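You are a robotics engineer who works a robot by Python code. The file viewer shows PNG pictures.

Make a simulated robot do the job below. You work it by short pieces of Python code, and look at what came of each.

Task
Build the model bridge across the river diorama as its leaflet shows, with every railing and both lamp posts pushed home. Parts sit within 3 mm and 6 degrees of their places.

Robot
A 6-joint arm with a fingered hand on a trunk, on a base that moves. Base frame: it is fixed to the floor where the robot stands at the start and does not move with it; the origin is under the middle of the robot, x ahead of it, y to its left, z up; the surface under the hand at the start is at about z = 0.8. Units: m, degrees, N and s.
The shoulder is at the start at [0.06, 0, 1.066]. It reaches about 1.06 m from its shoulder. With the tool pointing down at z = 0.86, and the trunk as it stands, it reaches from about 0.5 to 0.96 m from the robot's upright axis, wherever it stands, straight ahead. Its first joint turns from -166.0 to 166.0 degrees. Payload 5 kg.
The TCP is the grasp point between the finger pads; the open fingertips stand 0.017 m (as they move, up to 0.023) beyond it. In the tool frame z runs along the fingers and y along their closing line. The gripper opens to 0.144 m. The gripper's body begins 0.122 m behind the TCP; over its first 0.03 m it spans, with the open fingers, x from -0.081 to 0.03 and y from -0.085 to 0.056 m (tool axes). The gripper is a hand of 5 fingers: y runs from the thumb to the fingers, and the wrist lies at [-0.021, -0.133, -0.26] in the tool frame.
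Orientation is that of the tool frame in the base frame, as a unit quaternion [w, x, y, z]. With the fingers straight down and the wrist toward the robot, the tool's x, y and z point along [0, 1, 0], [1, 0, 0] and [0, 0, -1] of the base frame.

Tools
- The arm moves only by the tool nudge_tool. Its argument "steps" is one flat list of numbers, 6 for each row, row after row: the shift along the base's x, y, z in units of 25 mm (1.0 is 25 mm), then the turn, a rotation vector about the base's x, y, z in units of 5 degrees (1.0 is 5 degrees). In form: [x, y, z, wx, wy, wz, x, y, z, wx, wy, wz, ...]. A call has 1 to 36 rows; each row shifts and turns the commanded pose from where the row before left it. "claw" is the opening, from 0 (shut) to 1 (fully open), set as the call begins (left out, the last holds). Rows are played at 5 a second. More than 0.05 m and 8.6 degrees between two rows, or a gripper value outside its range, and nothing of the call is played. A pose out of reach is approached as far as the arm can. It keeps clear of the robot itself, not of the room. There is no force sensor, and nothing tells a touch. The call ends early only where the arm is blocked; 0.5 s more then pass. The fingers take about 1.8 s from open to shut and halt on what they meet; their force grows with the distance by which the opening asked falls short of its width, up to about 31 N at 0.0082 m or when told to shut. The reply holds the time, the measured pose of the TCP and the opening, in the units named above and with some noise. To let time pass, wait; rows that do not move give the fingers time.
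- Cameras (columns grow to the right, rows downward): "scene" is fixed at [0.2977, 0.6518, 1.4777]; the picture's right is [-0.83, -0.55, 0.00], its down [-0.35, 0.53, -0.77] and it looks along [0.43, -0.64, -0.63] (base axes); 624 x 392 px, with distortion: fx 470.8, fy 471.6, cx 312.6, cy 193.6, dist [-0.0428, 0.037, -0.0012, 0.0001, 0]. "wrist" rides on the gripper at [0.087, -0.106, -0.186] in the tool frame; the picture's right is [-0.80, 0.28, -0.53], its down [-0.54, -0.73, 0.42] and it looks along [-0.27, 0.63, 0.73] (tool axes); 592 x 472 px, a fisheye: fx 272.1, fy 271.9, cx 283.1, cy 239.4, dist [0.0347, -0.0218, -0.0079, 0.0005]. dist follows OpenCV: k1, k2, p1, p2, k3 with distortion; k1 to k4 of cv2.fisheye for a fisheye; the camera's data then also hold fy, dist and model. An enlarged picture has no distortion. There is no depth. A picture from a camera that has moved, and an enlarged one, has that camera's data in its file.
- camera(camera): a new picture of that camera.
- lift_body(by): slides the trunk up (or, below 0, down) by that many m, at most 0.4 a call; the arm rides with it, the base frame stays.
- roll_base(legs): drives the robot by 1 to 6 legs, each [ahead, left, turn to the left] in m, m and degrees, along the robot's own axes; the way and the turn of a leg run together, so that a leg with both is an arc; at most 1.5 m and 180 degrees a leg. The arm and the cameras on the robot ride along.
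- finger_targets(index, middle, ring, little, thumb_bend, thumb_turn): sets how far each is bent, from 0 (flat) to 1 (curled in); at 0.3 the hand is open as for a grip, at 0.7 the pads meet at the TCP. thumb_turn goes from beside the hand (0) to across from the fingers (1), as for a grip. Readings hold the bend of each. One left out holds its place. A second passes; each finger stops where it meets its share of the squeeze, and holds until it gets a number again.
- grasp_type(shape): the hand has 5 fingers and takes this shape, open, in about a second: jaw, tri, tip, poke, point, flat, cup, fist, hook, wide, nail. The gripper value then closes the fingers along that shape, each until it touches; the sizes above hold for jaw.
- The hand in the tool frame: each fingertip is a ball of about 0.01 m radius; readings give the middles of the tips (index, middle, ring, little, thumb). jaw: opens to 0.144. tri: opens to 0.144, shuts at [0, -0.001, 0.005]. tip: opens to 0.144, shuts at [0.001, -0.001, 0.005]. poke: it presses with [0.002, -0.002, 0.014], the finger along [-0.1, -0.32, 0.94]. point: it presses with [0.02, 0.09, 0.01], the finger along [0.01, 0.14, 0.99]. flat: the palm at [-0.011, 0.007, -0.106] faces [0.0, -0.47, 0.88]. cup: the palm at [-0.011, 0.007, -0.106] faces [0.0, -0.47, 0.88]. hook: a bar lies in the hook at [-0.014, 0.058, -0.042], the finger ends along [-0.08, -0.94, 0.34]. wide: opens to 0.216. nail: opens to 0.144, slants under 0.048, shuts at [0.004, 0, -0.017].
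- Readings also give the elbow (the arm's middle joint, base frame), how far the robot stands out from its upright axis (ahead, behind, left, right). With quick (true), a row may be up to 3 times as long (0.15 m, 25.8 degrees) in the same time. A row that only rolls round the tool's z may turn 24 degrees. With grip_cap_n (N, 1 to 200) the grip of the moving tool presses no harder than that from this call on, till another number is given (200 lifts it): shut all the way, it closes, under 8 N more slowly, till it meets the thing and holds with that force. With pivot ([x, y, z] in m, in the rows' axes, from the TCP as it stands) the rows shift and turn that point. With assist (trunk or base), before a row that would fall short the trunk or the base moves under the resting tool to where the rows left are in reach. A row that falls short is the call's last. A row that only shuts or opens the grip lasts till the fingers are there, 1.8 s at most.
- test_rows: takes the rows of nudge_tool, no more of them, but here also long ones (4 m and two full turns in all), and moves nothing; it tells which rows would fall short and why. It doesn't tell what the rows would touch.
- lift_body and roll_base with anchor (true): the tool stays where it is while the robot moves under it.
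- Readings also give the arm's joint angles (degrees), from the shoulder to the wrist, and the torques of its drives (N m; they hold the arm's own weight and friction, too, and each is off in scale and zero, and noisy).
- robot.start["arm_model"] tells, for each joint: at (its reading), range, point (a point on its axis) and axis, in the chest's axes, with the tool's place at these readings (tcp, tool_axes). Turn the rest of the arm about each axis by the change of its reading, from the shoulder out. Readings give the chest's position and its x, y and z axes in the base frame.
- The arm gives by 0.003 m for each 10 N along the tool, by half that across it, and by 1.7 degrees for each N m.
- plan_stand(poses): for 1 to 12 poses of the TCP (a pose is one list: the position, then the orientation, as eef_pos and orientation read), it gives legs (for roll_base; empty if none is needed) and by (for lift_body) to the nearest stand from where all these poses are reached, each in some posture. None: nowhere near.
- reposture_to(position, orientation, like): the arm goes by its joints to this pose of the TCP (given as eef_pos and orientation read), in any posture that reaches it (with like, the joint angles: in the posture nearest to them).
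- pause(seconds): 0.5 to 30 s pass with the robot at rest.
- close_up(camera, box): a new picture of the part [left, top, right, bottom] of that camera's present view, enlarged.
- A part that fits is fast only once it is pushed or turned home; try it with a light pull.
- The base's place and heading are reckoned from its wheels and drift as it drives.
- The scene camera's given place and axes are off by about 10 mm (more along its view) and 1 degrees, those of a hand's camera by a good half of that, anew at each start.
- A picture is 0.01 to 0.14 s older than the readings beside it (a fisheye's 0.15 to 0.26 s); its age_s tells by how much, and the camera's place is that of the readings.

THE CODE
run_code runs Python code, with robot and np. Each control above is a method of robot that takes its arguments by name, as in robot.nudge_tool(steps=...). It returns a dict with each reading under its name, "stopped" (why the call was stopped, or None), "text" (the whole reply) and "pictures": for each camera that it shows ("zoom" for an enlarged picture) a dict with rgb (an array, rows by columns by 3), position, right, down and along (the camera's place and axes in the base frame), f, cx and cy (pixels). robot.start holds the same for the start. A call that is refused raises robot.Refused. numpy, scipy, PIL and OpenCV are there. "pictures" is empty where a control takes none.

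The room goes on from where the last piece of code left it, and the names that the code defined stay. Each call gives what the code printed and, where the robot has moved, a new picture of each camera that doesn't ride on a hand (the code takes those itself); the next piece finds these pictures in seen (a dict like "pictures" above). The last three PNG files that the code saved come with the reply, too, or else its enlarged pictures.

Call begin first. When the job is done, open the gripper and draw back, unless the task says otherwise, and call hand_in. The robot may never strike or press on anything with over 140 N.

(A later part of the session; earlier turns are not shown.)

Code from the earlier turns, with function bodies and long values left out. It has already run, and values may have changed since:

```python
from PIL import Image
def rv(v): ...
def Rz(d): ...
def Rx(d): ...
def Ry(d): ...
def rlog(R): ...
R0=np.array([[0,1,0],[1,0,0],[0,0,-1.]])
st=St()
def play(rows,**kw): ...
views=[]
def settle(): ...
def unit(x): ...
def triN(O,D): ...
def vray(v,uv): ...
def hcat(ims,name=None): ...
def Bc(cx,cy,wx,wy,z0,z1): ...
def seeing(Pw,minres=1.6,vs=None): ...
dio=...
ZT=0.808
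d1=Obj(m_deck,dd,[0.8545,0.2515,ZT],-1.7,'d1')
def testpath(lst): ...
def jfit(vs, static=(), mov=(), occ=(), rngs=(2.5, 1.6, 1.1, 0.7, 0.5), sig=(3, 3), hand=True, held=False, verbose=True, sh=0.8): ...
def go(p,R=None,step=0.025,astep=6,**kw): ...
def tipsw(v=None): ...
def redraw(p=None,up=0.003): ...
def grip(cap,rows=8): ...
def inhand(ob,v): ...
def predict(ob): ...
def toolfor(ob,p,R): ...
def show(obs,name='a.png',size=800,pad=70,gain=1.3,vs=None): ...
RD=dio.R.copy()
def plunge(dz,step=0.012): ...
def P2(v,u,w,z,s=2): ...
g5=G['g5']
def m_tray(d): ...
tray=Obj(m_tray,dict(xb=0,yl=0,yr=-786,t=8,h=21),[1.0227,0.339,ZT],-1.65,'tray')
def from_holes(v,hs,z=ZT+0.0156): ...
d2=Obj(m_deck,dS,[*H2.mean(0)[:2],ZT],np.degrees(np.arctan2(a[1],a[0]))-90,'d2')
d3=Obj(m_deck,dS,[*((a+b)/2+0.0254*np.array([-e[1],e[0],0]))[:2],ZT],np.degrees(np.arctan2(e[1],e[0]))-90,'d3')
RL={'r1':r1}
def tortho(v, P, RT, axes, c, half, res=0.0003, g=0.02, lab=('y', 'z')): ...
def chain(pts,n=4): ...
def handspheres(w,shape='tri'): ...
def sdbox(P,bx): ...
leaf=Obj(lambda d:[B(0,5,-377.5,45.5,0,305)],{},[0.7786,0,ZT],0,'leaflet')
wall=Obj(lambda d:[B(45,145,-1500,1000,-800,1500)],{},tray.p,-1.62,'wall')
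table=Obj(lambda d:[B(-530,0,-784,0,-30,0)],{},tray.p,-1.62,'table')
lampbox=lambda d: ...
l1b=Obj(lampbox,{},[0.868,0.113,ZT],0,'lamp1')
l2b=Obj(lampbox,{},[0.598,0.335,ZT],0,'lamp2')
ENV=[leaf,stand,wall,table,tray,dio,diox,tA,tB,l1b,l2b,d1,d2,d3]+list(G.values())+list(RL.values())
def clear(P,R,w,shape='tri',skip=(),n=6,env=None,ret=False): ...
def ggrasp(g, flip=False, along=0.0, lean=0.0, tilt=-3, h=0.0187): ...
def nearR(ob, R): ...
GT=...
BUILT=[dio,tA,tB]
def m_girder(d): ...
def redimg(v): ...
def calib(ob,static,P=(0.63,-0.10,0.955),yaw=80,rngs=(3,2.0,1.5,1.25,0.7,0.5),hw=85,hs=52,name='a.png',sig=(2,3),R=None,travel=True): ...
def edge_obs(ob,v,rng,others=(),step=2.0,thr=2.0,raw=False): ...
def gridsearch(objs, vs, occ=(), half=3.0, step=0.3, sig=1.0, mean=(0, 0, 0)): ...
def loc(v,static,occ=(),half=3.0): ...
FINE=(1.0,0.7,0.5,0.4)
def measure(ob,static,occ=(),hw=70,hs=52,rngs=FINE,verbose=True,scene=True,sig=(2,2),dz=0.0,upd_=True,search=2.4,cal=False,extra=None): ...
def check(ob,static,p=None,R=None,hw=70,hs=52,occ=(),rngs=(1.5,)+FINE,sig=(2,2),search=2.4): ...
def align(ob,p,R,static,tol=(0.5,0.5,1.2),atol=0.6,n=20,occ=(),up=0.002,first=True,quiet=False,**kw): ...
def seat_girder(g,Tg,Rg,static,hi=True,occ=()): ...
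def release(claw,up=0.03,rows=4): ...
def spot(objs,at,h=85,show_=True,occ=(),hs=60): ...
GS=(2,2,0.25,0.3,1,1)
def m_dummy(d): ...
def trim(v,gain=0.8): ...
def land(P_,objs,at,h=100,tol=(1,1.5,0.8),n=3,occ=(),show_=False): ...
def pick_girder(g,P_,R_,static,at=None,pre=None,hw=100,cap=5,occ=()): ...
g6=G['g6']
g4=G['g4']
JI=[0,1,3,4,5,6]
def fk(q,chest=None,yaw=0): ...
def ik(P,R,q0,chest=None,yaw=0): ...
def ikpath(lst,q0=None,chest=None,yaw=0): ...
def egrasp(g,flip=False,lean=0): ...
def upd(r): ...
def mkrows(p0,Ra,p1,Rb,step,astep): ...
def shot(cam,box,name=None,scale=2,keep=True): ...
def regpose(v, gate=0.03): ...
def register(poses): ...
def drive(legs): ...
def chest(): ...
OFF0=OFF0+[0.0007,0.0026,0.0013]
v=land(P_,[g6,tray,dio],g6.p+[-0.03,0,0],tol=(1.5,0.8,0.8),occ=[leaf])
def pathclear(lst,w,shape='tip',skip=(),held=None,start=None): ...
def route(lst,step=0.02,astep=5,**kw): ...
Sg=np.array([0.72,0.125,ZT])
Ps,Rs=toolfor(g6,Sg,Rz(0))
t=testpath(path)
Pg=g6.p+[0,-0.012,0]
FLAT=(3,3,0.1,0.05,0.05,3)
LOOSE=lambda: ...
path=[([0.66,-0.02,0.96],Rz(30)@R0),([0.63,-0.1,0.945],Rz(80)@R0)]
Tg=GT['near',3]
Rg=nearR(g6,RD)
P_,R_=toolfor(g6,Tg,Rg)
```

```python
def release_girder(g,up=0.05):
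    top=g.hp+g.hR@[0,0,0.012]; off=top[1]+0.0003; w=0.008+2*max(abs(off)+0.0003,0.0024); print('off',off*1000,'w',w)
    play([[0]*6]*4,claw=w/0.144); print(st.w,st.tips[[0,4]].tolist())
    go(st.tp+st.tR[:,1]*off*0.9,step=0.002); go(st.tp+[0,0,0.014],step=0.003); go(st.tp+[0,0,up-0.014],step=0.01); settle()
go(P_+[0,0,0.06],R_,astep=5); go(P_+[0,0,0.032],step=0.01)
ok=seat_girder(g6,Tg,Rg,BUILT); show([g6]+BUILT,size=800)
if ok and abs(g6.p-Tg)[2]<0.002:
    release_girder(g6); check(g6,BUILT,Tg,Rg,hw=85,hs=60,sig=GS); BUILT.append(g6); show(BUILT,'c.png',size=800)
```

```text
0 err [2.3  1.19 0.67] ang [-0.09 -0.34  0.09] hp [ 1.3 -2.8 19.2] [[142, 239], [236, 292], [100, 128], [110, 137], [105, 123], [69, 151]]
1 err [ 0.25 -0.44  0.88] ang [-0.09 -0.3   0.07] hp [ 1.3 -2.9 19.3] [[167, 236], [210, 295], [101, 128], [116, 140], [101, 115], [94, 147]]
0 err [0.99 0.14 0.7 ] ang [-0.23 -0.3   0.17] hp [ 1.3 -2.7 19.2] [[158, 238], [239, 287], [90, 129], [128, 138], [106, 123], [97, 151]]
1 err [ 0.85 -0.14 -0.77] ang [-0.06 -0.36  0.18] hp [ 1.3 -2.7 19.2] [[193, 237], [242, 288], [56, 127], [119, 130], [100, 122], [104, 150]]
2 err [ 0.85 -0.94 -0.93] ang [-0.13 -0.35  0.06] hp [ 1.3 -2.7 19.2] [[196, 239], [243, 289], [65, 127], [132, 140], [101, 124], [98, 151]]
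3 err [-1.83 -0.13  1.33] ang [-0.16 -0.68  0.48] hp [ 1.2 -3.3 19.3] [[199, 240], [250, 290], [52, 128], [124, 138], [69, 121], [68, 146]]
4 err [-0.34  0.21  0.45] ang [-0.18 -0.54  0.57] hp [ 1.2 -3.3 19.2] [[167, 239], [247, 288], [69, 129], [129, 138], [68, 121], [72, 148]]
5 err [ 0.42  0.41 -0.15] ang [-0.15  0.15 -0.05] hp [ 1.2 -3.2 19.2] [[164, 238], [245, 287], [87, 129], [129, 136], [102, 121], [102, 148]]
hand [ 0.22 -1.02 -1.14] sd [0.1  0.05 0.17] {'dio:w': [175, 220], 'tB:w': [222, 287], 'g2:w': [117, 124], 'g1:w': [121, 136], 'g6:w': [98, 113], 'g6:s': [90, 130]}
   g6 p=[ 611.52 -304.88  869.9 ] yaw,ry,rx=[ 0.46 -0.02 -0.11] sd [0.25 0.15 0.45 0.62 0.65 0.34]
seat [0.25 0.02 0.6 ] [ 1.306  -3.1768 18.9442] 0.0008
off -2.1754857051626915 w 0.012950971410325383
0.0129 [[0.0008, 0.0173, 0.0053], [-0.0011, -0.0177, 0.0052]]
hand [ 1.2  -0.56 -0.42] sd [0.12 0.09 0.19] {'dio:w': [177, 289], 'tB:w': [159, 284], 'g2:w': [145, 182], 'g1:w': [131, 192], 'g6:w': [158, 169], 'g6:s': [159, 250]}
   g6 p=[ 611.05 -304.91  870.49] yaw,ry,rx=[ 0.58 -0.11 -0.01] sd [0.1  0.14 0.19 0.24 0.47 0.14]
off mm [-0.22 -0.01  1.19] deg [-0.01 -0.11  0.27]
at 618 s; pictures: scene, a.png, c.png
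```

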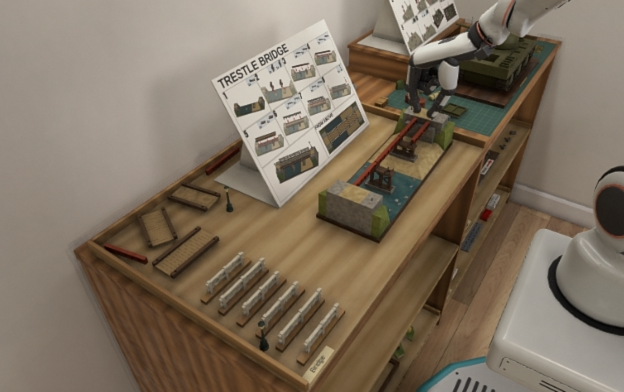

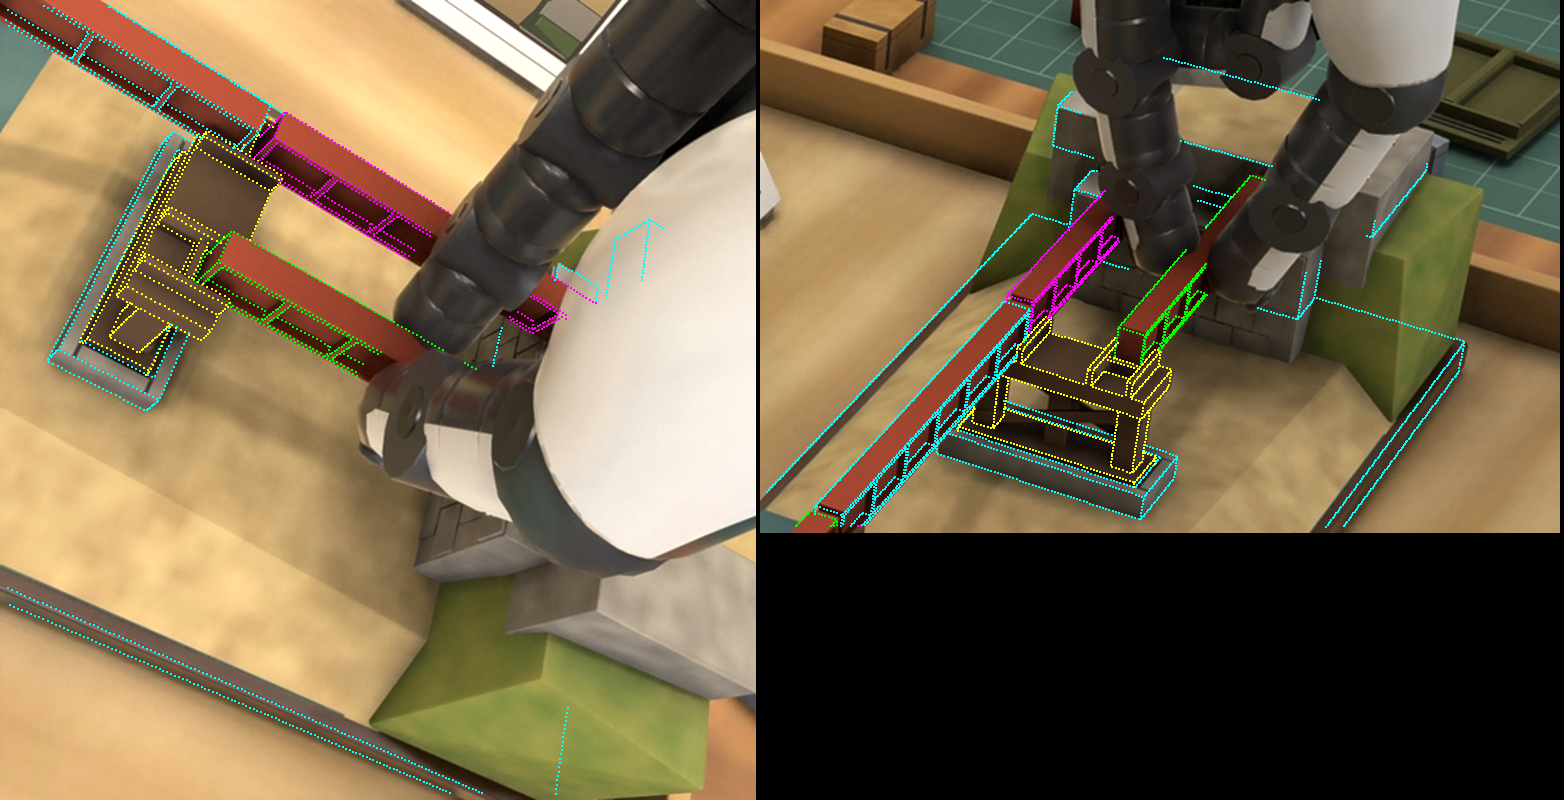

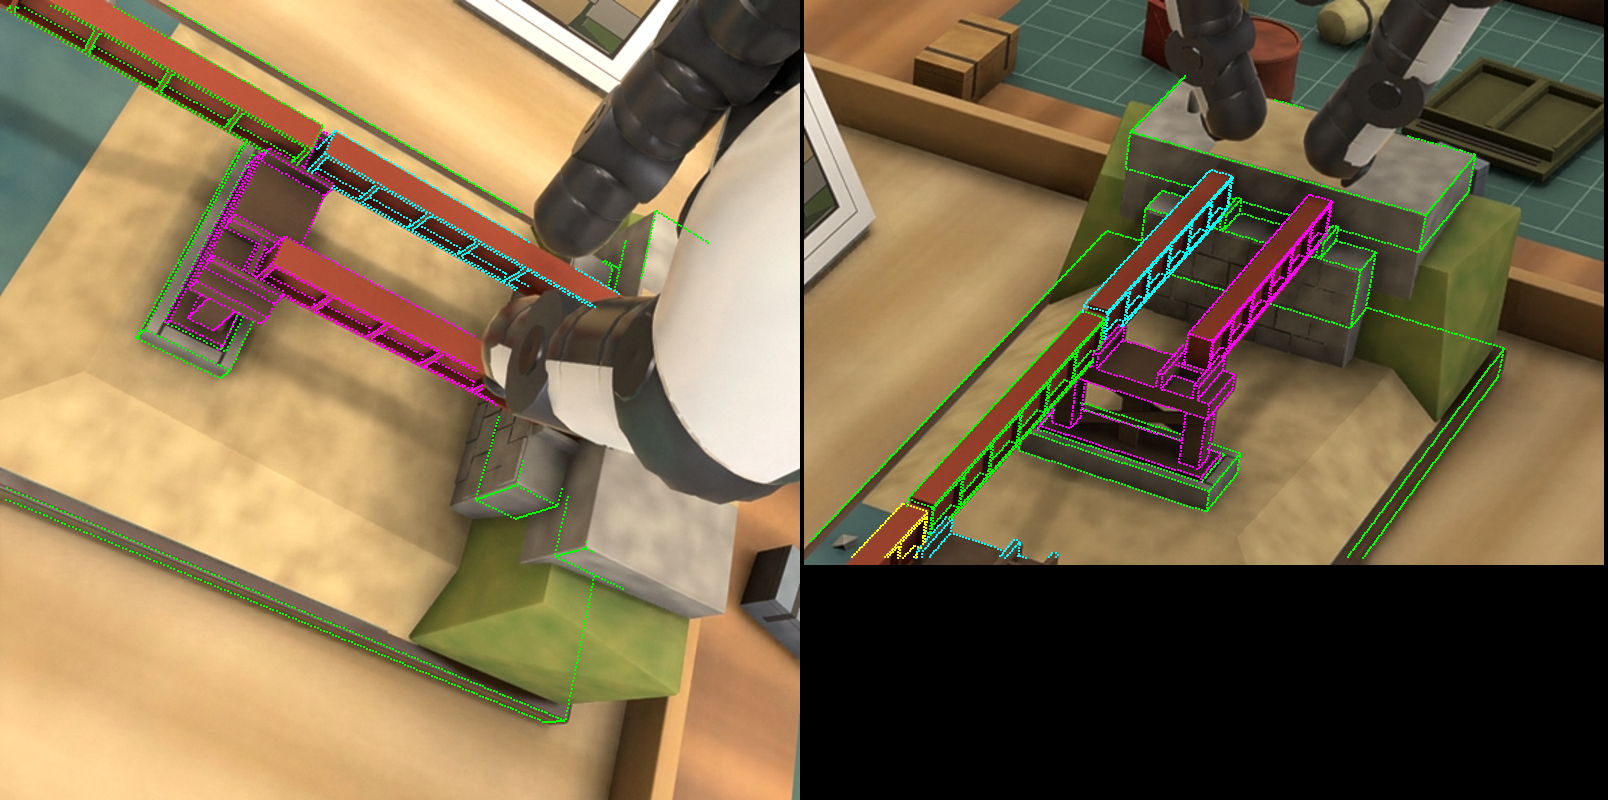

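```python
g6.p[2]=GT['near',3][2]
def vortho(v,c,half,res=0.0001,g=0.005,gain=1.8):
    d=unit((c-v['o'])*[1,1,0]); r=np.cross(d,[0,0,1.]); RT=np.stack([r,d,[0,0,1.]],1)
    return tortho(v,np.array([c[0],c[1],ZT]),RT,[(1,0,0),(0,0,-1)],[0,0,c[2]-ZT],half,res,g)
def tri_pts(obs):
    O=np.array([v['o'] for v,uv in obs]); D=np.array([vray(v,uv) for v,uv in obs]); return triN(O,D)
def darkgreen(v,near,rad=0.03):
    a=v['rgb'].astype(float); return (a[...,0]<0.95*a[...,1]+1)&(a.sum(2)<200)&(a[...,2]<a[...,1]*1.05)
ims=[]
for lb in (l1b,l2b):
    ids=seeing(lb.p+[0,0,0.04],1.3); print(ids)
    for i in ids[:5]: ims.append(vortho(views[i],lb.p+[0,0,0.04],[0.02,0.055],0.00015,0.01))
hcat(ims[:7],'a.png')
def dgrasp(d,flip=False,along=0,lean=0,tilt=-1):
    R=d.R@(Rz(180) if flip else np.eye(3))@Rx(lean)@Ry(tilt)@R0; return d.w([0,along*1000,0])+[0,0,0.0135]-R@[0,0,0.005],R
for d in (d3,d2,d1):
  for fl in (False,True):
    for sh in ('tri',):
      res=[]
      for al in (-0.02,-0.01,0,0.01,0.02):
        for lean in (-10,0,10):
            P_,R_=dgrasp(d,fl,al,lean); c=clear(P_,R_,0.068,sh,skip=[d,table],n=3); res.append((c[0][0],al,lean,c))
      res.sort(key=lambda r:-r[0]); print(d.name,fl,sh,round(np.degrees(np.arctan2(R_[1,1],R_[0,1])))); [print('  ',r) for r in [q for q in res if q[2]==0][:2]+res[:1]]
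```

```text
[2, 4, 14, 15, 22, 26, 28, 30, 32, 38, 52]
[0, 16, 17, 53, 56, 60]
d3 False tri -82
   (7.3, -0.01, 0, [(7.3, 'little', 'lamp1'), (14.2, 'cam', 'wall'), (20.2, 'middle', 'stand')])
   (4.3, 0, 0, [(4.3, 'cam', 'wall'), (16.6, 'little', 'lamp1'), (18.4, 'thumb', 'd2')])
   (13.6, 0.01, 10, [(13.6, 'little', 'lamp1'), (13.8, 'thumb', 'd2'), (16.4, 'index', 'tray')])
d3 True tri 98
   (-8.0, -0.02, 0, [(-8.0, 'wrist', 'leaflet'), (-0.1, 'wrist', 'stand'), (19.2, 'wrist', 'wall')])
   (-12.3, 0, 0, [(-12.3, 'cam', 'leaflet'), (-0.5, 'wrist', 'wall'), (6.6, 'cam', 'stand')])
   (-8.0, -0.02, 0, [(-8.0, 'wrist', 'leaflet'), (-0.1, 'wrist', 'stand'), (19.2, 'wrist', 'wall')])
d2 False tri -119
   (-34.5, -0.02, 0, [(-34.5, 'cam', 'wall'), (12.1, 'middle', 'd1'), (19.8, 'thumb', 'g4')])
   (-43.4, -0.01, 0, [(-43.4, 'cam', 'wall'), (20.2, 'middle', 'd1'), (25.7, 'thumb', 'g4')])
   (-2.7, -0.02, 10, [(-2.7, 'cam', 'wall'), (9.3, 'middle', 'd1'), (18.5, 'thumb', 'g4')])
d2 True tri 61
   (16.8, -0.01, 0, [(16.8, 'wrist', 'leaflet'), (21.5, 'index', 'g4'), (25.3, 'palm', 'wall')])
   (15.5, -0.02, 0, [(15.5, 'index', 'g4'), (22.6, 'thumb', 'd1'), (24.8, 'wrist', 'leaflet')])
   (20.3, 0, -10, [(20.3, 'middle', 'tray'), (25.9, 'index', 'g4'), (34.5, 'thumb', 'd3')])
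d1 False tri -2
   (2.5, 0.02, 0, [(2.5, 'middle', 'd2'), (14.3, 'index', 'g4'), (40.9, 'thumb', 'r1')])
   (-1.5, 0.01, 0, [(-1.5, 'middle', 'd2'), (24.1, 'index', 'g4'), (40.2, 'thumb', 'r1')])
   (3.3, 0.02, -10, [(3.3, 'nailM', 'd2'), (13.3, 'index', 'g4'), (40.8, 'thumb', 'r1')])
d1 True tri 178
   (4.8, 0.02, 0, [(4.8, 'nailT', 'd2'), (15.2, 'wrist', 'wall'), (25.4, 'thumb', 'g4')])
   (0.2, 0.01, 0, [(0.2, 'nailT', 'd2'), (15.2, 'wrist', 'wall'), (35.2, 'thumb', 'g4')])
   (5.2, 0.02, -10, [(5.2, 'nailT', 'd2'), (15.2, 'wrist', 'wall'), (25.6, 'thumb', 'g4')])
at 618 s; pictures: a.png
```

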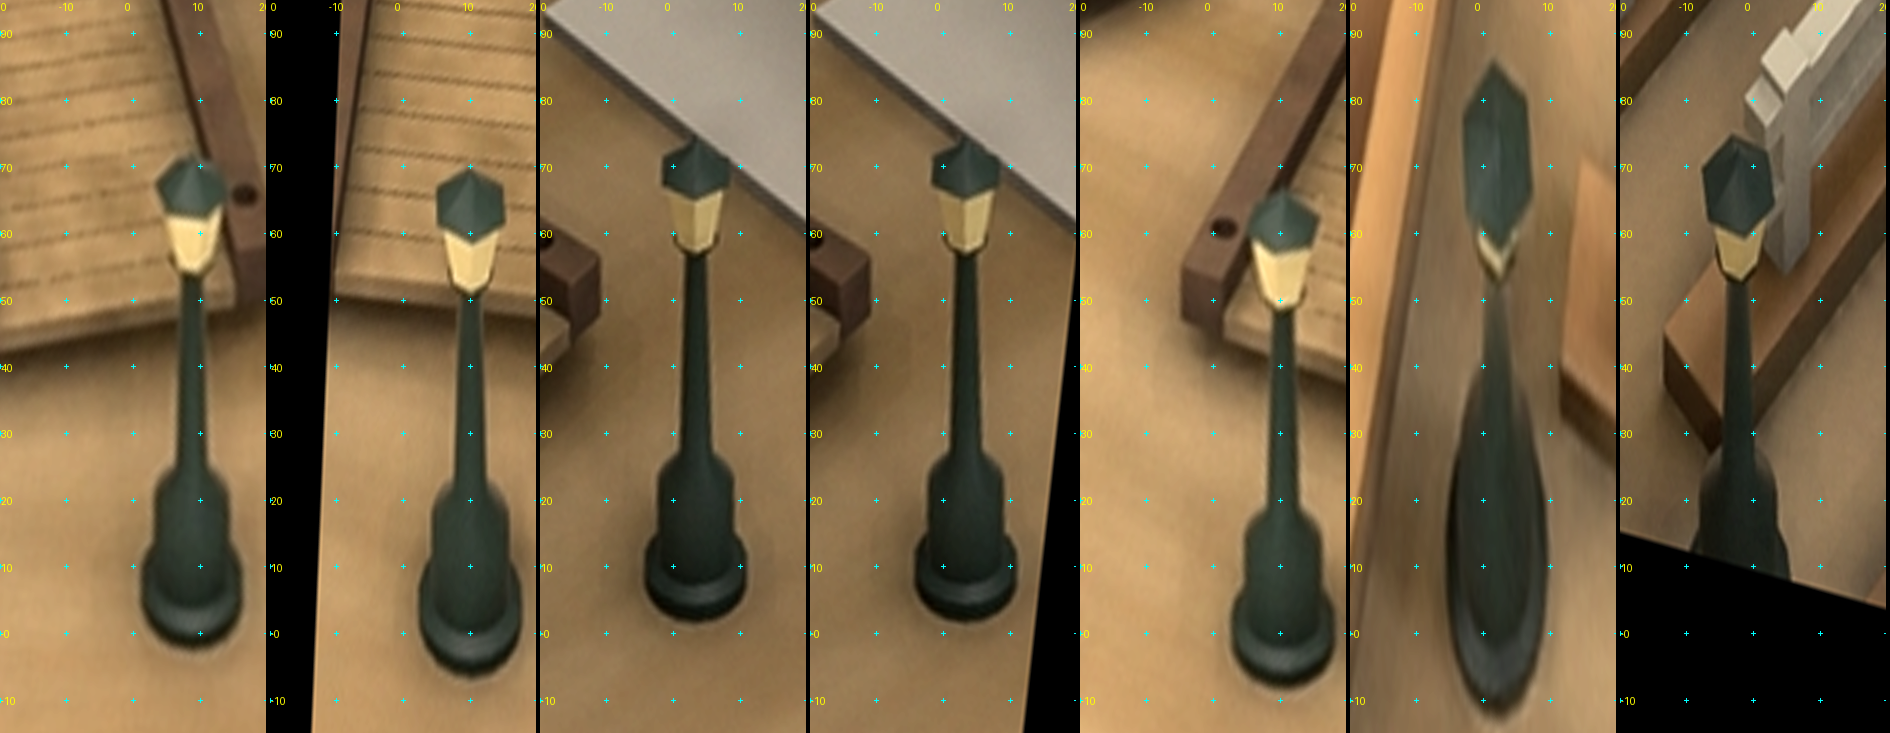

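```python
def latfix(lb,obs):
    A=[];b=[]
    for i,o in obs:
        d=unit((lb.p-views[i]['o'])*[1,1,0]); A.append(np.cross(d,[0,0,1.])[:2]); b.append(o/1000)
    x=np.linalg.lstsq(np.array(A),np.array(b),rcond=None)[0]; print(np.array(A)@x-b); lb.p=lb.p+[*x,0]; print(lb)
latfix(l1b,[(2,8.8),(4,10.2),(14,3.4),(22,10.3)]); latfix(l2b,[(0,2.1),(16,-2.3)])
def lampbox(d): return [Bc(0,0,15,15,0,4),Bc(0,0,11.5,11.5,0,19),Bc(0,0,4.5,4.5,0,54),Bc(0,0,10.5,10.5,53,69)]
l1b.fn=l2b.fn=lampbox
cands={}
cands['d3']=dgrasp(d3,False,0.005,8); cands['d2']=dgrasp(d2,True,-0.005,-6); cands['d1']=dgrasp(d1,False,0,0)
for k,(P_,R_) in cands.items(): print(k,clear(P_,R_,0.068,'tri',skip=[dict(d1=d1,d2=d2,d3=d3)[k],table],n=4))
for fl in (False,True):
    res=[]
    for al in (-0.04,-0.035,-0.03,-0.025,-0.02):
      for tilt in (-8,-3,3):
        for lean in (-15,0,15):
            P_,R_=ggrasp(g4,fl,al,lean,tilt,0); P_=P_+[0,0,0.0138]-R_@[0,0,0.005]
            c=clear(P_,R_,0.015,'tip',skip=[g4,table,d2],n=3); res.append((c[0][0],al,tilt,lean,c,P_,R_))
    res.sort(key=lambda r:-r[0]); print('g4',fl); [print('  ',r[:5]) for r in res[:3]+[q for q in res if q[1]==-0.025][:1]]; cands['g4%d'%fl]=res[0][5:]
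cands['g5']=(np.array([1.0,0.02,0.84]),Ry(-8)@Rz(-70)@R0)
print('g5',clear(*cands['g5'],0.0,'tip',skip=[g5,table],n=5))
cands['near1']=(np.array([0.61,-0.08,0.888]),R0); cands['cal']=(np.array([0.63,-0.1,0.945]),Rz(80)@R0); cands['stage']=(np.array([0.72,0.11,0.826]),R0); cands['stage2']=(np.array([0.60,0.11,0.826]),R0)
for c in ([0.13,0.1,1.065],[0.14,0.2,1.065],[0.14,0.3,1.065]):
    print(c)
    for nm,(P_,R_) in cands.items(): print('   ',nm,ikpath([(np.array([0.72,c[1],1.0]),R0),(np.array(P_),R_)],q0=np.array([0,10,0,105,0,30,-10.]),chest=c))
```

```text
[ 0.0001 -0.0001 -0.      0.    ]
lamp1 p=[872.8  103.81 808.  ] yaw,ry,rx=[0. 0. 0.]
[ 0. -0.]
lamp2 p=[602.05 334.07 808.  ] yaw,ry,rx=[0. 0. 0.]
d3 [(9.7, 'little', 'lamp1'), (16.4, 'thumb', 'd2'), (20.3, 'middle', 'stand'), (21.3, 'index', 'tray')]
d2 [(23.2, 'middle', 'tray'), (23.7, 'index', 'g4'), (33.0, 'palm', 'wall'), (34.1, 'thumb', 'd1')]
d1 [(-8.3, 'middle', 'd2'), (33.9, 'index', 'g4'), (40.3, 'thumb', 'r1'), (69.3, 'little', 'lamp1')]
g4 False
   (-1.9, -0.04, 3, 15, [(-1.9, 'thumb', 'tray'), (20.1, 'thumb', 'd1'), (86.6, 'little', 'r1')])
   (-2.3, -0.04, 3, 0, [(-2.3, 'thumb', 'tray'), (20.6, 'thumb', 'd1'), (58.0, 'cam', 'wall')])
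   (-2.8, -0.035, 3, 15, [(-2.8, 'thumb', 'tray'), (24.5, 'thumb', 'd1'), (91.3, 'little', 'r1')])
   (-4.5, -0.025, 3, 15, [(-4.5, 'thumb', 'tray'), (28.0, 'ring', 'd1'), (98.5, 'cam', 'wall')])
g4 True
   (1.4, -0.04, -8, -15, [(1.4, 'index', 'tray'), (19.2, 'index', 'd1'), (40.9, 'wrist', 'leaflet')])
   (1.1, -0.04, -8, 0, [(1.1, 'index', 'tray'), (19.6, 'index', 'd1'), (39.7, 'wrist', 'wall')])
   (0.5, -0.035, -8, -15, [(0.5, 'index', 'tray'), (23.8, 'index', 'd1'), (40.8, 'wrist', 'leaflet')])
   (-1.2, -0.025, -8, -15, [(-1.2, 'index', 'tray'), (33.1, 'index', 'd1'), (41.3, 'wrist', 'leaflet')])
g5 [(-14.6, 'palm', 'stand'), (-4.8, 'palm', 'leaflet'), (0.0, 'index', 'tray'), (17.5, 'cam', 'wall'), (48.5, 'thumb', 'd3')]
[0.13, 0.1, 1.065]
    d3 (array([-12.,  60.,   0.,  54., -65.,  81.,  91.]), 0.0)
    d2 (array([  -2.,   54.,    0.,   64.,   30.,   53., -102.]), 0.0)
    d1 (array([ -14.,   32.,    0.,  102.,  135.,  -15., -115.]), 0.0)
    g40 (array([-27.,  55.,   0.,  64., -63.,  77., 109.]), 0.0)
    g41 (array([  -3.,   60.,    0.,   55.,   29.,   80., -148.]), 0.0)
    g5 (array([ -3.,  58.,   0.,  56., -63.,  65.,  81.]), 0.0)
    near1 (array([ 35.,   0.,   0., 136.,  54.,  27., -95.]), 0.0)
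    cal (array([  37.,   23.,    0.,   96.,    3.,   97., -158.]), 0.0)
    stage (array([  2.,  15.,   0., 130., -30.,  -2.,  30.]), 0.0)
    stage2 (array([  2.,   1.,   0., 147., -40.,  -3.,  39.]), 10.0)
[0.14, 0.2, 1.065]
    d3 (array([ -4.,  55.,   0.,  63., -64.,  71.,  92.]), 0.0)
    d2 (array([   7.,   53.,    0.,   66.,   29.,   58., -112.]), 0.0)
    d1 (array([ -4.,  29.,   0., 107., -33.,   8.,  34.]), 0.0)
    g40 (array([-20.,  46.,   0.,  79., -63.,  66., 112.]), 0.0)
    g41 (array([   5.,   59.,    0.,   59.,   25.,   86., -156.]), 0.0)
    g5 (array([  5.,  56.,   0.,  60., -61.,  57.,  78.]), 0.0)
    near1 (array([  47.,    8.,    0.,  126.,   48.,   37., -104.]), 0.0)
    cal (array([  45.,   32.,    0.,   83.,   -5.,  108., -167.]), 0.0)
    stage (array([  16.,   15.,    0.,  129.,   88.,   11., -107.]), 0.0)
    stage2 (array([  23.,    2.,    0.,  147.,   95.,   16., -122.]), 3.8)
[0.14, 0.3, 1.065]
    d3 (array([  4.,  55.,   0.,  63., -63.,  64.,  88.]), 0.0)
    d2 (array([  15.,   57.,    0.,   59.,   25.,   67., -119.]), 0.0)
    d1 (array([  7.,  30.,   0., 107.,  28.,   8., -36.]), 0.0)
    g40 (array([-11.,  42.,   0.,  85., -63.,  57., 112.]), 0.0)
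    g41 (array([  13.,   62.,    0.,   52.,   19.,   95., -163.]), 0.0)
    g5 (array([ 13.,  59.,   0.,  53., -56.,  54.,  70.]), 0.0)
    near1 (array([  55.,   19.,    0.,  112.,   41.,   45., -106.]), 0.0)
    cal (array([  51.,   44.,    0.,   63.,  -14.,  119., -172.]), 7.1)
    stage (array([  29.,   20.,    0.,  122.,   70.,   20., -103.]), 0.0)
    stage2 (array([  38.,    8.,    0.,  140.,   79.,   25., -123.]), 0.0)
at 618 s; pictures: none, as the robot has not moved
```

```python
def register(poses):
    global OFF0
    A=[];Bp=[];W=[];C=[]
    for P_,R_ in poses:
        go(P_,R_); settle(); v=shot('wrist',[130,110,330,310],keep=False); d,n=regpose(v); print(np.round(d[:3]*1000,2),np.round(np.degrees(d[3:]),3),n,'vs cmd',np.round((v['P']-st.tp)*1000,2))
        if n>40: A.append((v['eef']+st.p)/2); Bp.append(v['eef']+d[:3]); W.append(d[3:]); C.append(st.cp.copy())
    A,Bp,C=np.array(A),np.array(Bp),np.array(C); Q=rv(np.mean(W,0)*[0.3,0.3,1]); t=Bp.mean(0)-Q@A.mean(0)
    st.CR=Q@st.CR; st.Ct=Q@st.Ct+t; st.cp=Q@st.cp+t; st.cR=Q@st.cR; st.tR=Q@st.tR
    OFF0=(C@Q.T+t-Bp).mean(0); st.off=OFF0.copy(); st.tp=st.cp-st.off; settle()
    print('correction',np.degrees(rlog(st.CR)),st.Ct*1000,'off',OFF0*1000); Image.new('RGB',(8,8)).save('a.png')
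st.off=OFF0.copy()
go([0.66,-0.25,1.02],Rz(-20)@R0)
drive([[0.02,0.16,0]])
register([([0.70,-0.08,1.0],Rz(-20)@R0),([0.70,-0.22,0.99],Rz(-20)@R0),([0.68,-0.15,1.0],Rz(-40)@R0),([0.70,-0.02,1.02],Rz(-45)@R0)])
print(chest())
```

```text
[0.1311, 0.1588, -0.2] [0.1306, 0.161, 1.0649]
[-0.9  -1.14  0.81] [-0.033 -0.024  0.116] 281 vs cmd [-0.6  -1.47  0.49]
[ 0.02 -0.97  0.69] [-0.016 -0.063 -0.031] 332 vs cmd [ 0.56  0.08 -0.24]
[ 0.34 -1.19  1.07] [-0.089  0.012 -0.024] 345 vs cmd [-0.06 -1.57  1.18]
[-0.31 -0.1  -0.53] [ 0.096  0.004 -0.032] 257 vs cmd [1.08 0.48 1.39]
correction [0.0388 0.0301 0.026 ] [-1.6864 -0.0129  0.2938] off [ 1.2433  3.8549 -0.0103]
[0.1294 0.1605 1.0652]
at 632 s; pictures: scene, a.png
```

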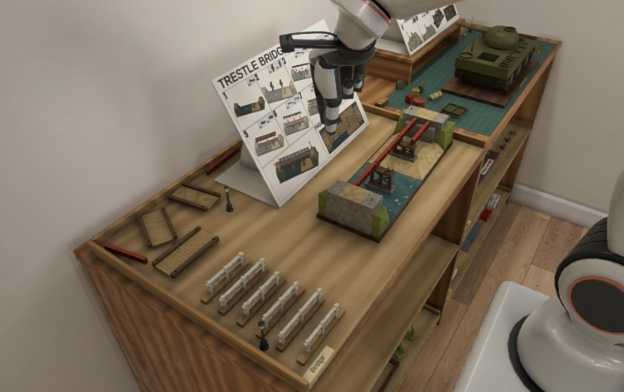

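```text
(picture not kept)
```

```python
def armclear(lst,q0=None):
    q=st.q if q0 is None else q0; c=chest(); p,R,_=fk(q,c); out=[]
    for P_,R_ in lst:
        P_=np.array(P_,float); n=max(1,int(np.degrees(np.linalg.norm(rlog(R_@R.T)))/12+np.linalg.norm(P_-p)/0.06)); m=[]; worst=0
        for t in np.arange(1,n+1)/n:
            q,e=ik(p+(P_-p)*t,rv(rlog(R_@R.T)*t)@R,q,c); worst=max(worst,e); pts=fk(q,c)[2]
            S=np.array(chain([(*pts[2],0.075),(*pts[3],0.055),(*pts[4],0.065),(*pts[5],0.05)],6))
            m+=[(round(float((sdbox((S[:,:3]-o.p)@o.R*1000,o.bx())-S[:,3]*1000).min())),o.name) for o in (leaf,wall)]
        out.append((min(m),round(worst,1),np.round(q[JI]).astype(int).tolist())); p,R=P_,R_
    return out
def plan(path,w,shape,**kw):
    t=testpath(path); print('hand',pathclear(path,w,shape,**kw)); print('arm',armclear(path)); print(t.split('\n')[0] if t.startswith('every') else t); return t.startswith('every')
go([0.72,0.1,1.0],R0); upd(robot.grasp_type(shape='tri')); play([[0]*6]*3,claw=0.48); print(st.w,st.tips[[0,1,4]])
P_,R_=dgrasp(d2,True,0.0,-6)
path=[([0.85,0.26,0.96],Rz(35)@R0),(P_+[0,0.005,0.08],R_),(P_+[0,0,0.018],R_)]
if plan(path,0.07,'tri',skip=[d2]):
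    route(path); settle(); v=spot([d2,d1,g4,tray],d2.p+[-0.02,0.0,0],100,occ=[d3])
```

```text
0.0691 [[ 0.0122  0.0435  0.0062]
 [-0.012   0.045   0.0071]
 [ 0.0007 -0.046   0.0038]]
hand [(97.5, 'middle', 'leaflet'), (28.7, 'palm', 'wall'), (24.6, 'nailM', 'tray')]
arm [((174, 'leaflet'), 0.0, [-1, 24, 93, 24, 42, -69]), ((62, 'leaflet'), 0.0, [3, 50, 59, 22, 64, -103]), ((26, 'leaflet'), 0.0, [4, 54, 61, 27, 59, -107])]
every row is in reach
landed [-0.93 -1.72 -0.52] read [-1.6 -1.1 -0.3] sd [0.05 0.07 0.12] {'d2:w': [269, 302], 'd1:w': [323, 357], 'g4:w': [103, 262], 'tray:w': [131, 162]}
at 644 s; pictures: scene, a.png
```

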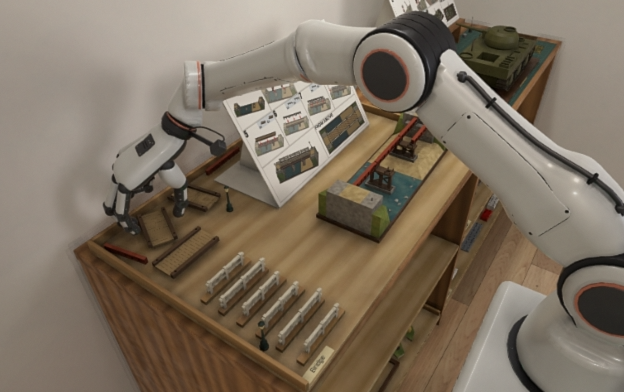

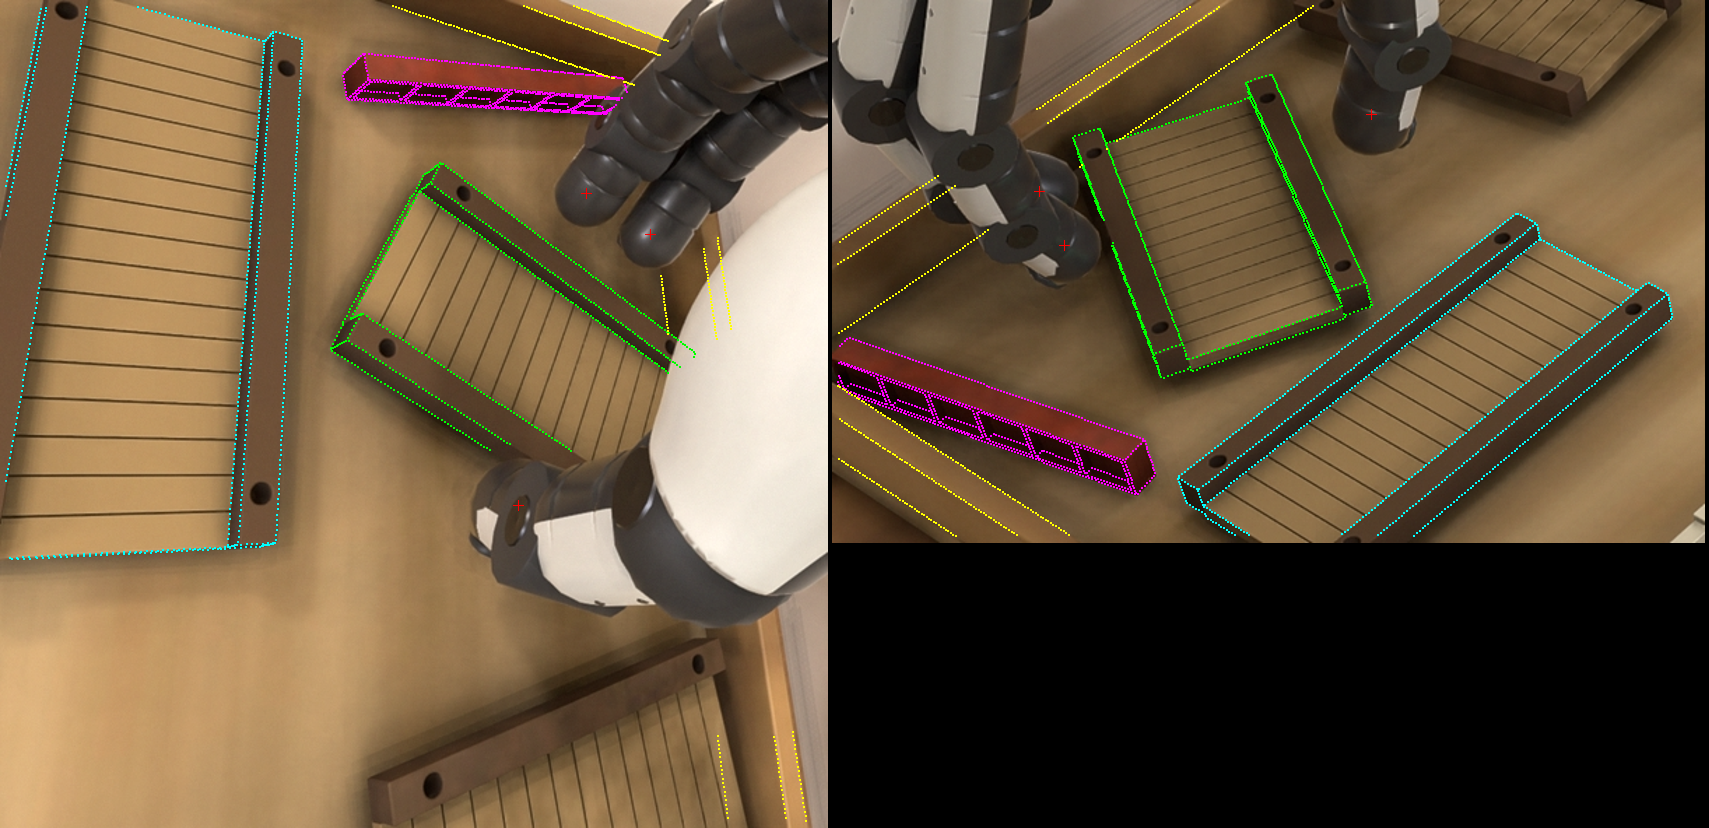

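```python
trim(v); P_=P_+[0,0,0.0006]; v=land(P_,[d2,d1,tray],d2.p+[-0.02,0,0],tol=(1.2,1.2,0.8),n=2,occ=[d3,g4])
inhand(d2,v); grip(6)
go(st.tp+[-0.002,0,0.012],step=0.004); go(st.tp+[-0.01,0.005,0.05],step=0.01); settle()
measure(d2,[d1,tray],hw=100,rngs=(2,1.5)+FINE,occ=[d3,g4],hs=60); print(d2.hp*1000,st.w); show([d2],pad=60)
Sd=np.array([0.735,0.115,ZT]); Ps,Rs=toolfor(d2,Sd,nearR(d2,np.eye(3))); print(clear(Ps,Rs,0.07,'tri',skip=[d2,table],n=4))
path=[([0.86,0.25,0.94],Rz(-25)@R_),(Ps+[0,0,0.11],Rs),(Ps+[0,0,0.012],Rs)]; okp=plan(path,0.06,'tri',held=d2)
```

```text
landed [-0.53  0.99  0.3 ] read [0.2 1.1 0.6] sd [0.08 0.08 0.15] {'d2:w': [249, 292], 'd1:w': [266, 282], 'tray:w': [82, 132]}
width 0.0544 tips [[0.0125, 0.036, 0.0048], [-0.0112, 0.0359, 0.0053], [0.0003, -0.0394, 0.0043]]
hand [-1.08 -0.52 -1.71] sd [0.09 0.14 0.18] {'d1:w': [190, 222], 'tray:w': [255, 267], 'd2:w': [242, 268], 'd2:s': [311, 347]}
   d2 p=[944.31 237.46 869.65] yaw,ry,rx=[-118.39    0.71   -0.73] sd [0.16 0.11 0.23 0.18 0.14 0.06]
[ 0.4179 -1.9461 19.3879] 0.0544
[(46.5, 'ring', 'leaflet'), (50.2, 'middle', 'stand'), (51.1, 'middle', 'lamp1'), (58.5, 'little', 'diox')]
hand [(54.4, 'palm', 'wall'), (62.5, 'held', 'dio'), (27.4, 'held', 'stand')]
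arm [((96, 'leaflet'), 0.0, [-1, 24, 96, 27, 34, -72]), ((180, 'leaflet'), 0.0, [5, 4, 124, -15, 17, -1]), ((196, 'leaflet'), 0.0, [5, 15, 127, -82, 3, 73])]
would fall short: row 5 (row 5: the arm can't take that pose from this posture; short by 0.006 m and 0.0 degrees; another posture of the arm reaches the last pose; with assist the robot looks for a place from which the rows are in reach)
fingertips at the last pose, as now bent (base frame): [[0.772, 0.124, 0.834], [0.772, 0.1, 0.837], [0.728, 0.088, 0.935], [0.726, 0.073, 0.945], [0.696, 0.113, 0.835]]
at 653 s; pictures: scene, a.png
```

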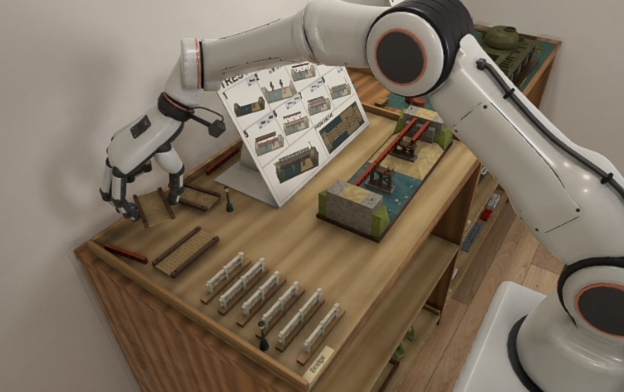

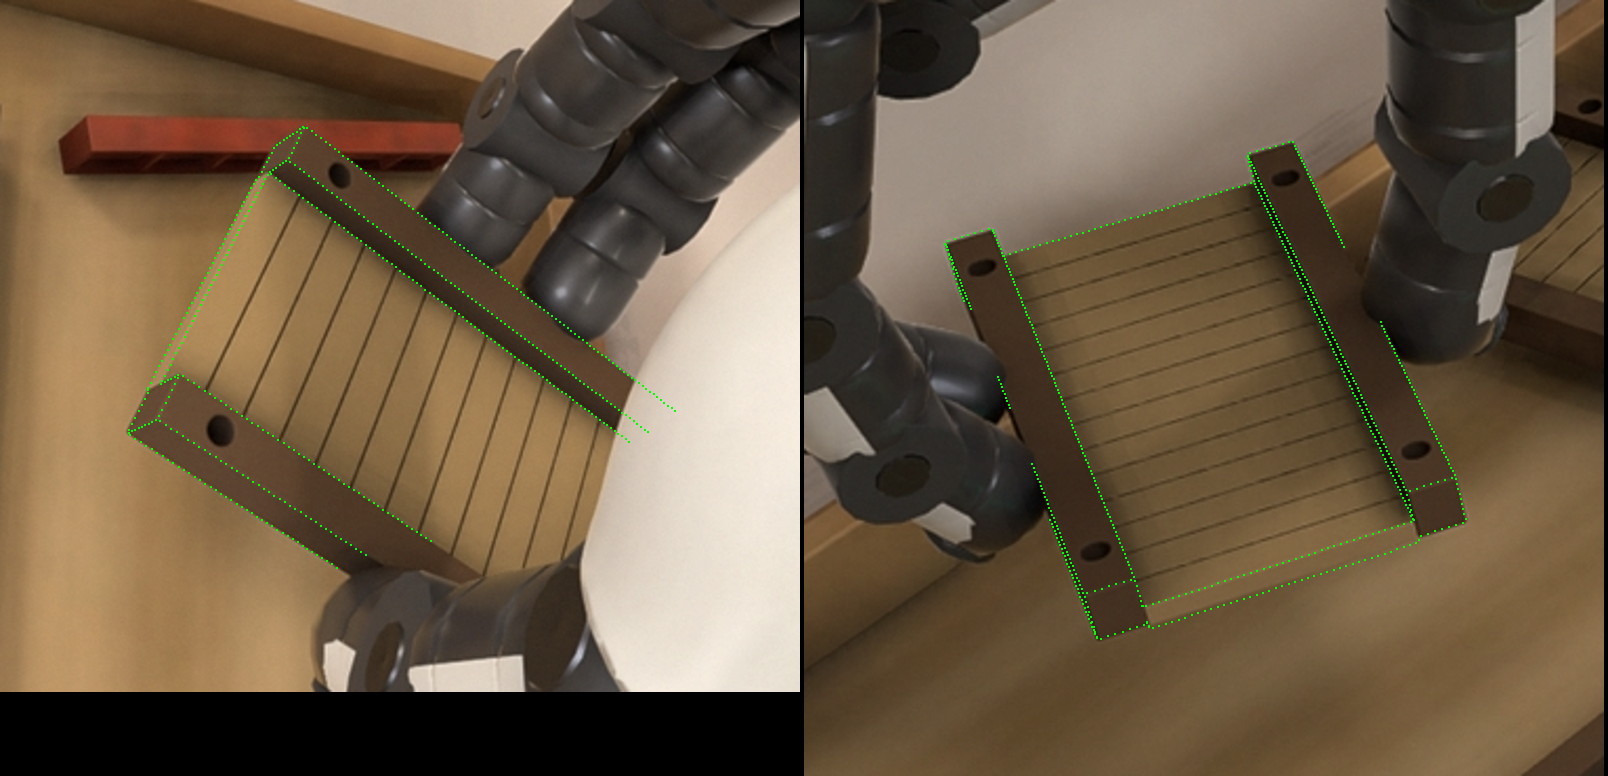

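```python
Sd=np.array([0.735,0.12,ZT]); Rd=nearR(d2,Rz(40)); Ps,Rs=toolfor(d2,Sd,Rd); print(clear(Ps,Rs,0.07,'tri',skip=[d2,table],n=4))
path=[([0.86,0.25,0.94],Rz(-15)@R_),(Ps+[0,0,0.11],Rs),(Ps+[0,0,0.012],Rs)]
def putdown(o,static,claw,hw=110,up=0.06,occ=()):
    settle(); measure(o,static,hw=hw,rngs=(1.5,)+FINE,hs=60,occ=occ); h=o.p[2]-ZT; Pg=o.p.copy(); Pg[2]=ZT; Rg_=Rz(o.ypr()[0])
    plunge(h+0.0002,step=0.004); release(claw,up); check(o,static,Pg,Rg_,hw=hw,hs=60,sig=FLAT,rngs=(2,1.5)+FINE,search=0,occ=occ); o.p[2]=ZT
if plan(path,0.06,'tri',held=d2) and route(path):
    putdown(d2,[dio,d1]+list(RL.values()),0.48); show([d2],pad=60)
    P_,R_=dgrasp(d3,False,0.005,8); P_=P_+[0,0,0.0008]; st.off=OFF0.copy()
    path=[([0.75,0.15,0.97],Rz(10)@R0),([0.86,0.17,0.97],Rz(-55)@R0),(P_+[0,0.005,0.11],R_),(P_+[0,0,0.018],R_)]; plan(path,0.07,'tri',skip=[d3])
```

```text
[(40.5, 'index', 'r1'), (46.8, 'middle', 'd1'), (49.7, 'little', 'leaflet'), (55.5, 'thumb', 'diox')]
hand [(54.5, 'palm', 'wall'), (68.8, 'held', 'lamp1'), (34.2, 'held', 'r2')]
arm [((107, 'leaflet'), 0.0, [1, 26, 93, 30, 43, -88]), ((166, 'leaflet'), 0.0, [15, 9, 117, 38, 42, -104]), ((170, 'leaflet'), 0.0, [15, 19, 120, 59, 33, -123])]
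every row is in reach
hand [-0.62 -0.43 -0.12] sd [0.14 0.1  0.18] {'dio:w': [6, 9], 'd1:w': [94, 102], 'r1:w': [84, 101], 'r2:w': [113, 120], 'r3:w': [86, 93], 'd2:w': [226, 266], 'd2:s': [309, 381]}
   d2 p=[732.53 119.1  820.83] yaw,ry,rx=[-140.14   -0.03   -0.2 ] sd [0.2  0.09 0.27 0.2  0.19 0.08]
hand [-1.23  0.32  0.03] sd [0.08 0.08 0.13] {'dio:w': [29, 34], 'd1:w': [129, 156], 'r1:w': [111, 128], 'r2:w': [129, 148], 'r3:w': [112, 125], 'r4:w': [25, 26], 'd2:w': [300, 336], 'd2:s': [321, 409]}
   d2 p=[733.55 120.14 808.05] yaw,ry,rx=[-139.9    0.    -0. ] sd [0.08 0.08 0.08 0.05 0.05 0.06]
off mm [1.02 1.04 0.05] deg [ 0.01 -0.    0.24]
hand [(62.4, 'nailT', 'd2'), (49.3, 'middle', 'leaflet'), (22.5, 'palm', 'leaflet'), (16.0, 'palm', 'leaflet')]
arm [((211, 'leaflet'), 0.0, [7, 5, 117, 18, 28, -45]), ((206, 'leaflet'), 0.0, [-10, 27, 87, -59, 66, 68]), ((108, 'wall'), 0.0, [-8, 51, 54, -65, 86, 80]), ((107, 'wall'), 0.0, [-7, 56, 58, -64, 76, 89])]
every row is in reach
at 666 s; pictures: scene, a.png
```

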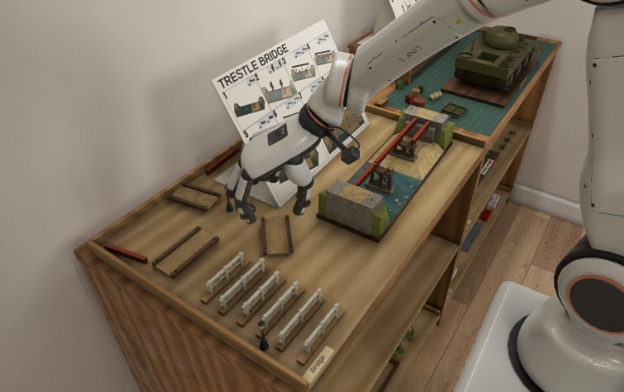

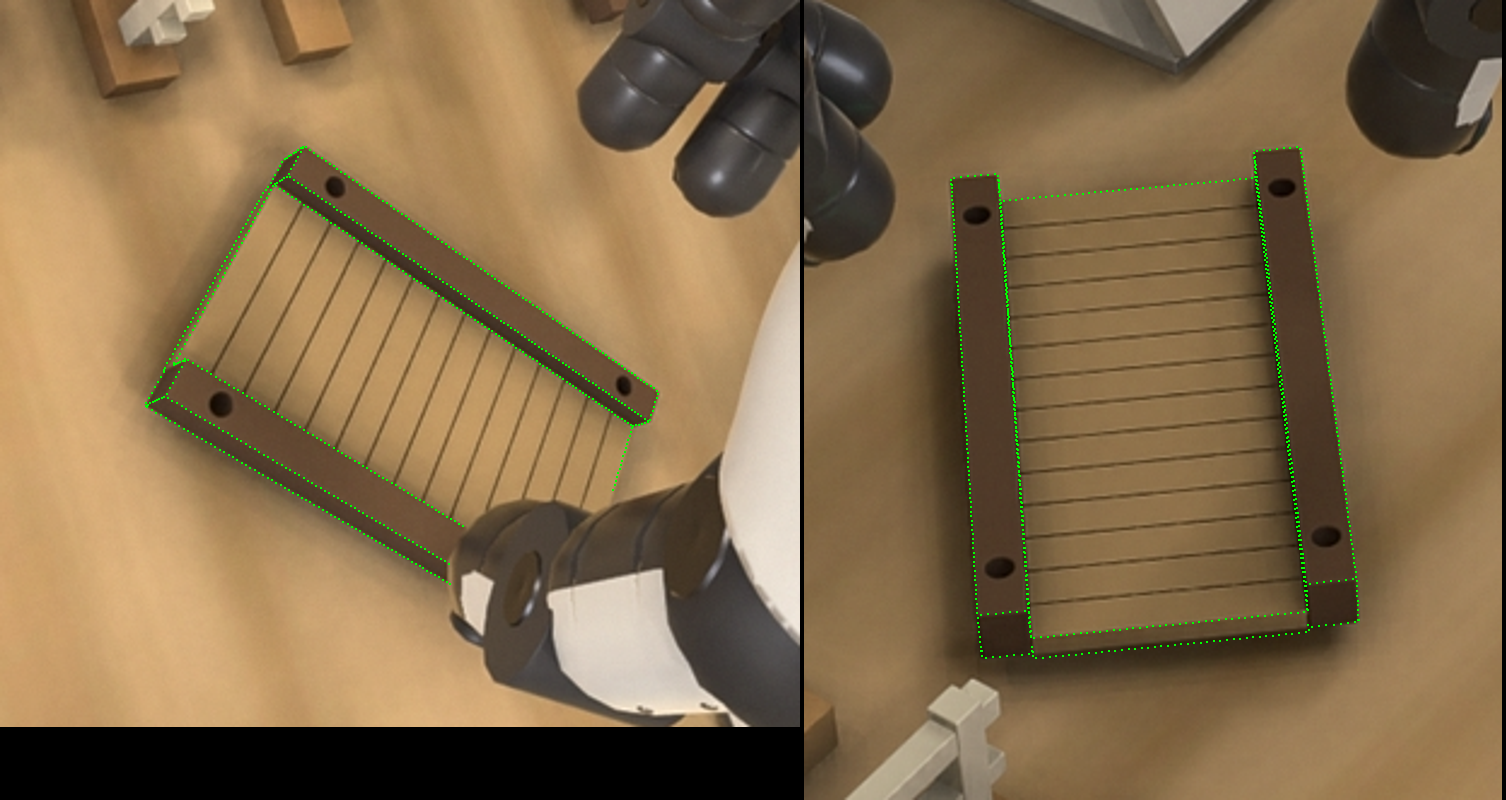

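```python
for al,lean in [(0.005,8),(0.012,8),(0.01,4),(0.015,10),(0.008,5)]:
    P_,R_=dgrasp(d3,False,al,lean); print(al,lean,clear(P_+[0,0,0.0008],R_,0.07,'tri',skip=[d3,table],n=4))
P_,R_=dgrasp(d3,False,0.011,7); P_=P_+[0,0,0.0008]
path=[([0.75,0.15,0.97],Rz(10)@R0),([0.86,0.17,0.97],Rz(-55)@R0),(P_+[0,0.005,0.11],R_),(P_+[0,0,0.03],R_)]
route(path); settle(); v=spot([d3,tray],d3.p+[0,0.0,0],100,occ=[g5,leaf],hs=80)
```

```text
0.005 8 [(9.8, 'little', 'lamp1'), (20.3, 'middle', 'stand'), (21.1, 'index', 'tray'), (23.7, 'palm', 'leaflet')]
0.012 8 [(14.2, 'index', 'tray'), (16.2, 'little', 'lamp1'), (20.5, 'cam', 'wall'), (21.0, 'middle', 'stand')]
0.01 4 [(8.3, 'cam', 'wall'), (16.1, 'index', 'tray'), (19.1, 'little', 'lamp1'), (21.5, 'middle', 'stand')]
0.015 10 [(11.3, 'index', 'tray'), (16.6, 'little', 'lamp1'), (20.9, 'middle', 'stand'), (24.8, 'cam', 'wall')]
0.008 5 [(13.8, 'cam', 'wall'), (16.0, 'little', 'lamp1'), (18.1, 'index', 'tray'), (21.1, 'middle', 'stand')]
landed [ 0.03 -1.6  -0.39] read [ 0.1  0.3 -1. ] sd [0.05 0.24 0.44] {'d3:w': [205, 249], 'tray:w': [227, 328]}
at 675 s; pictures: scene, a.png
```

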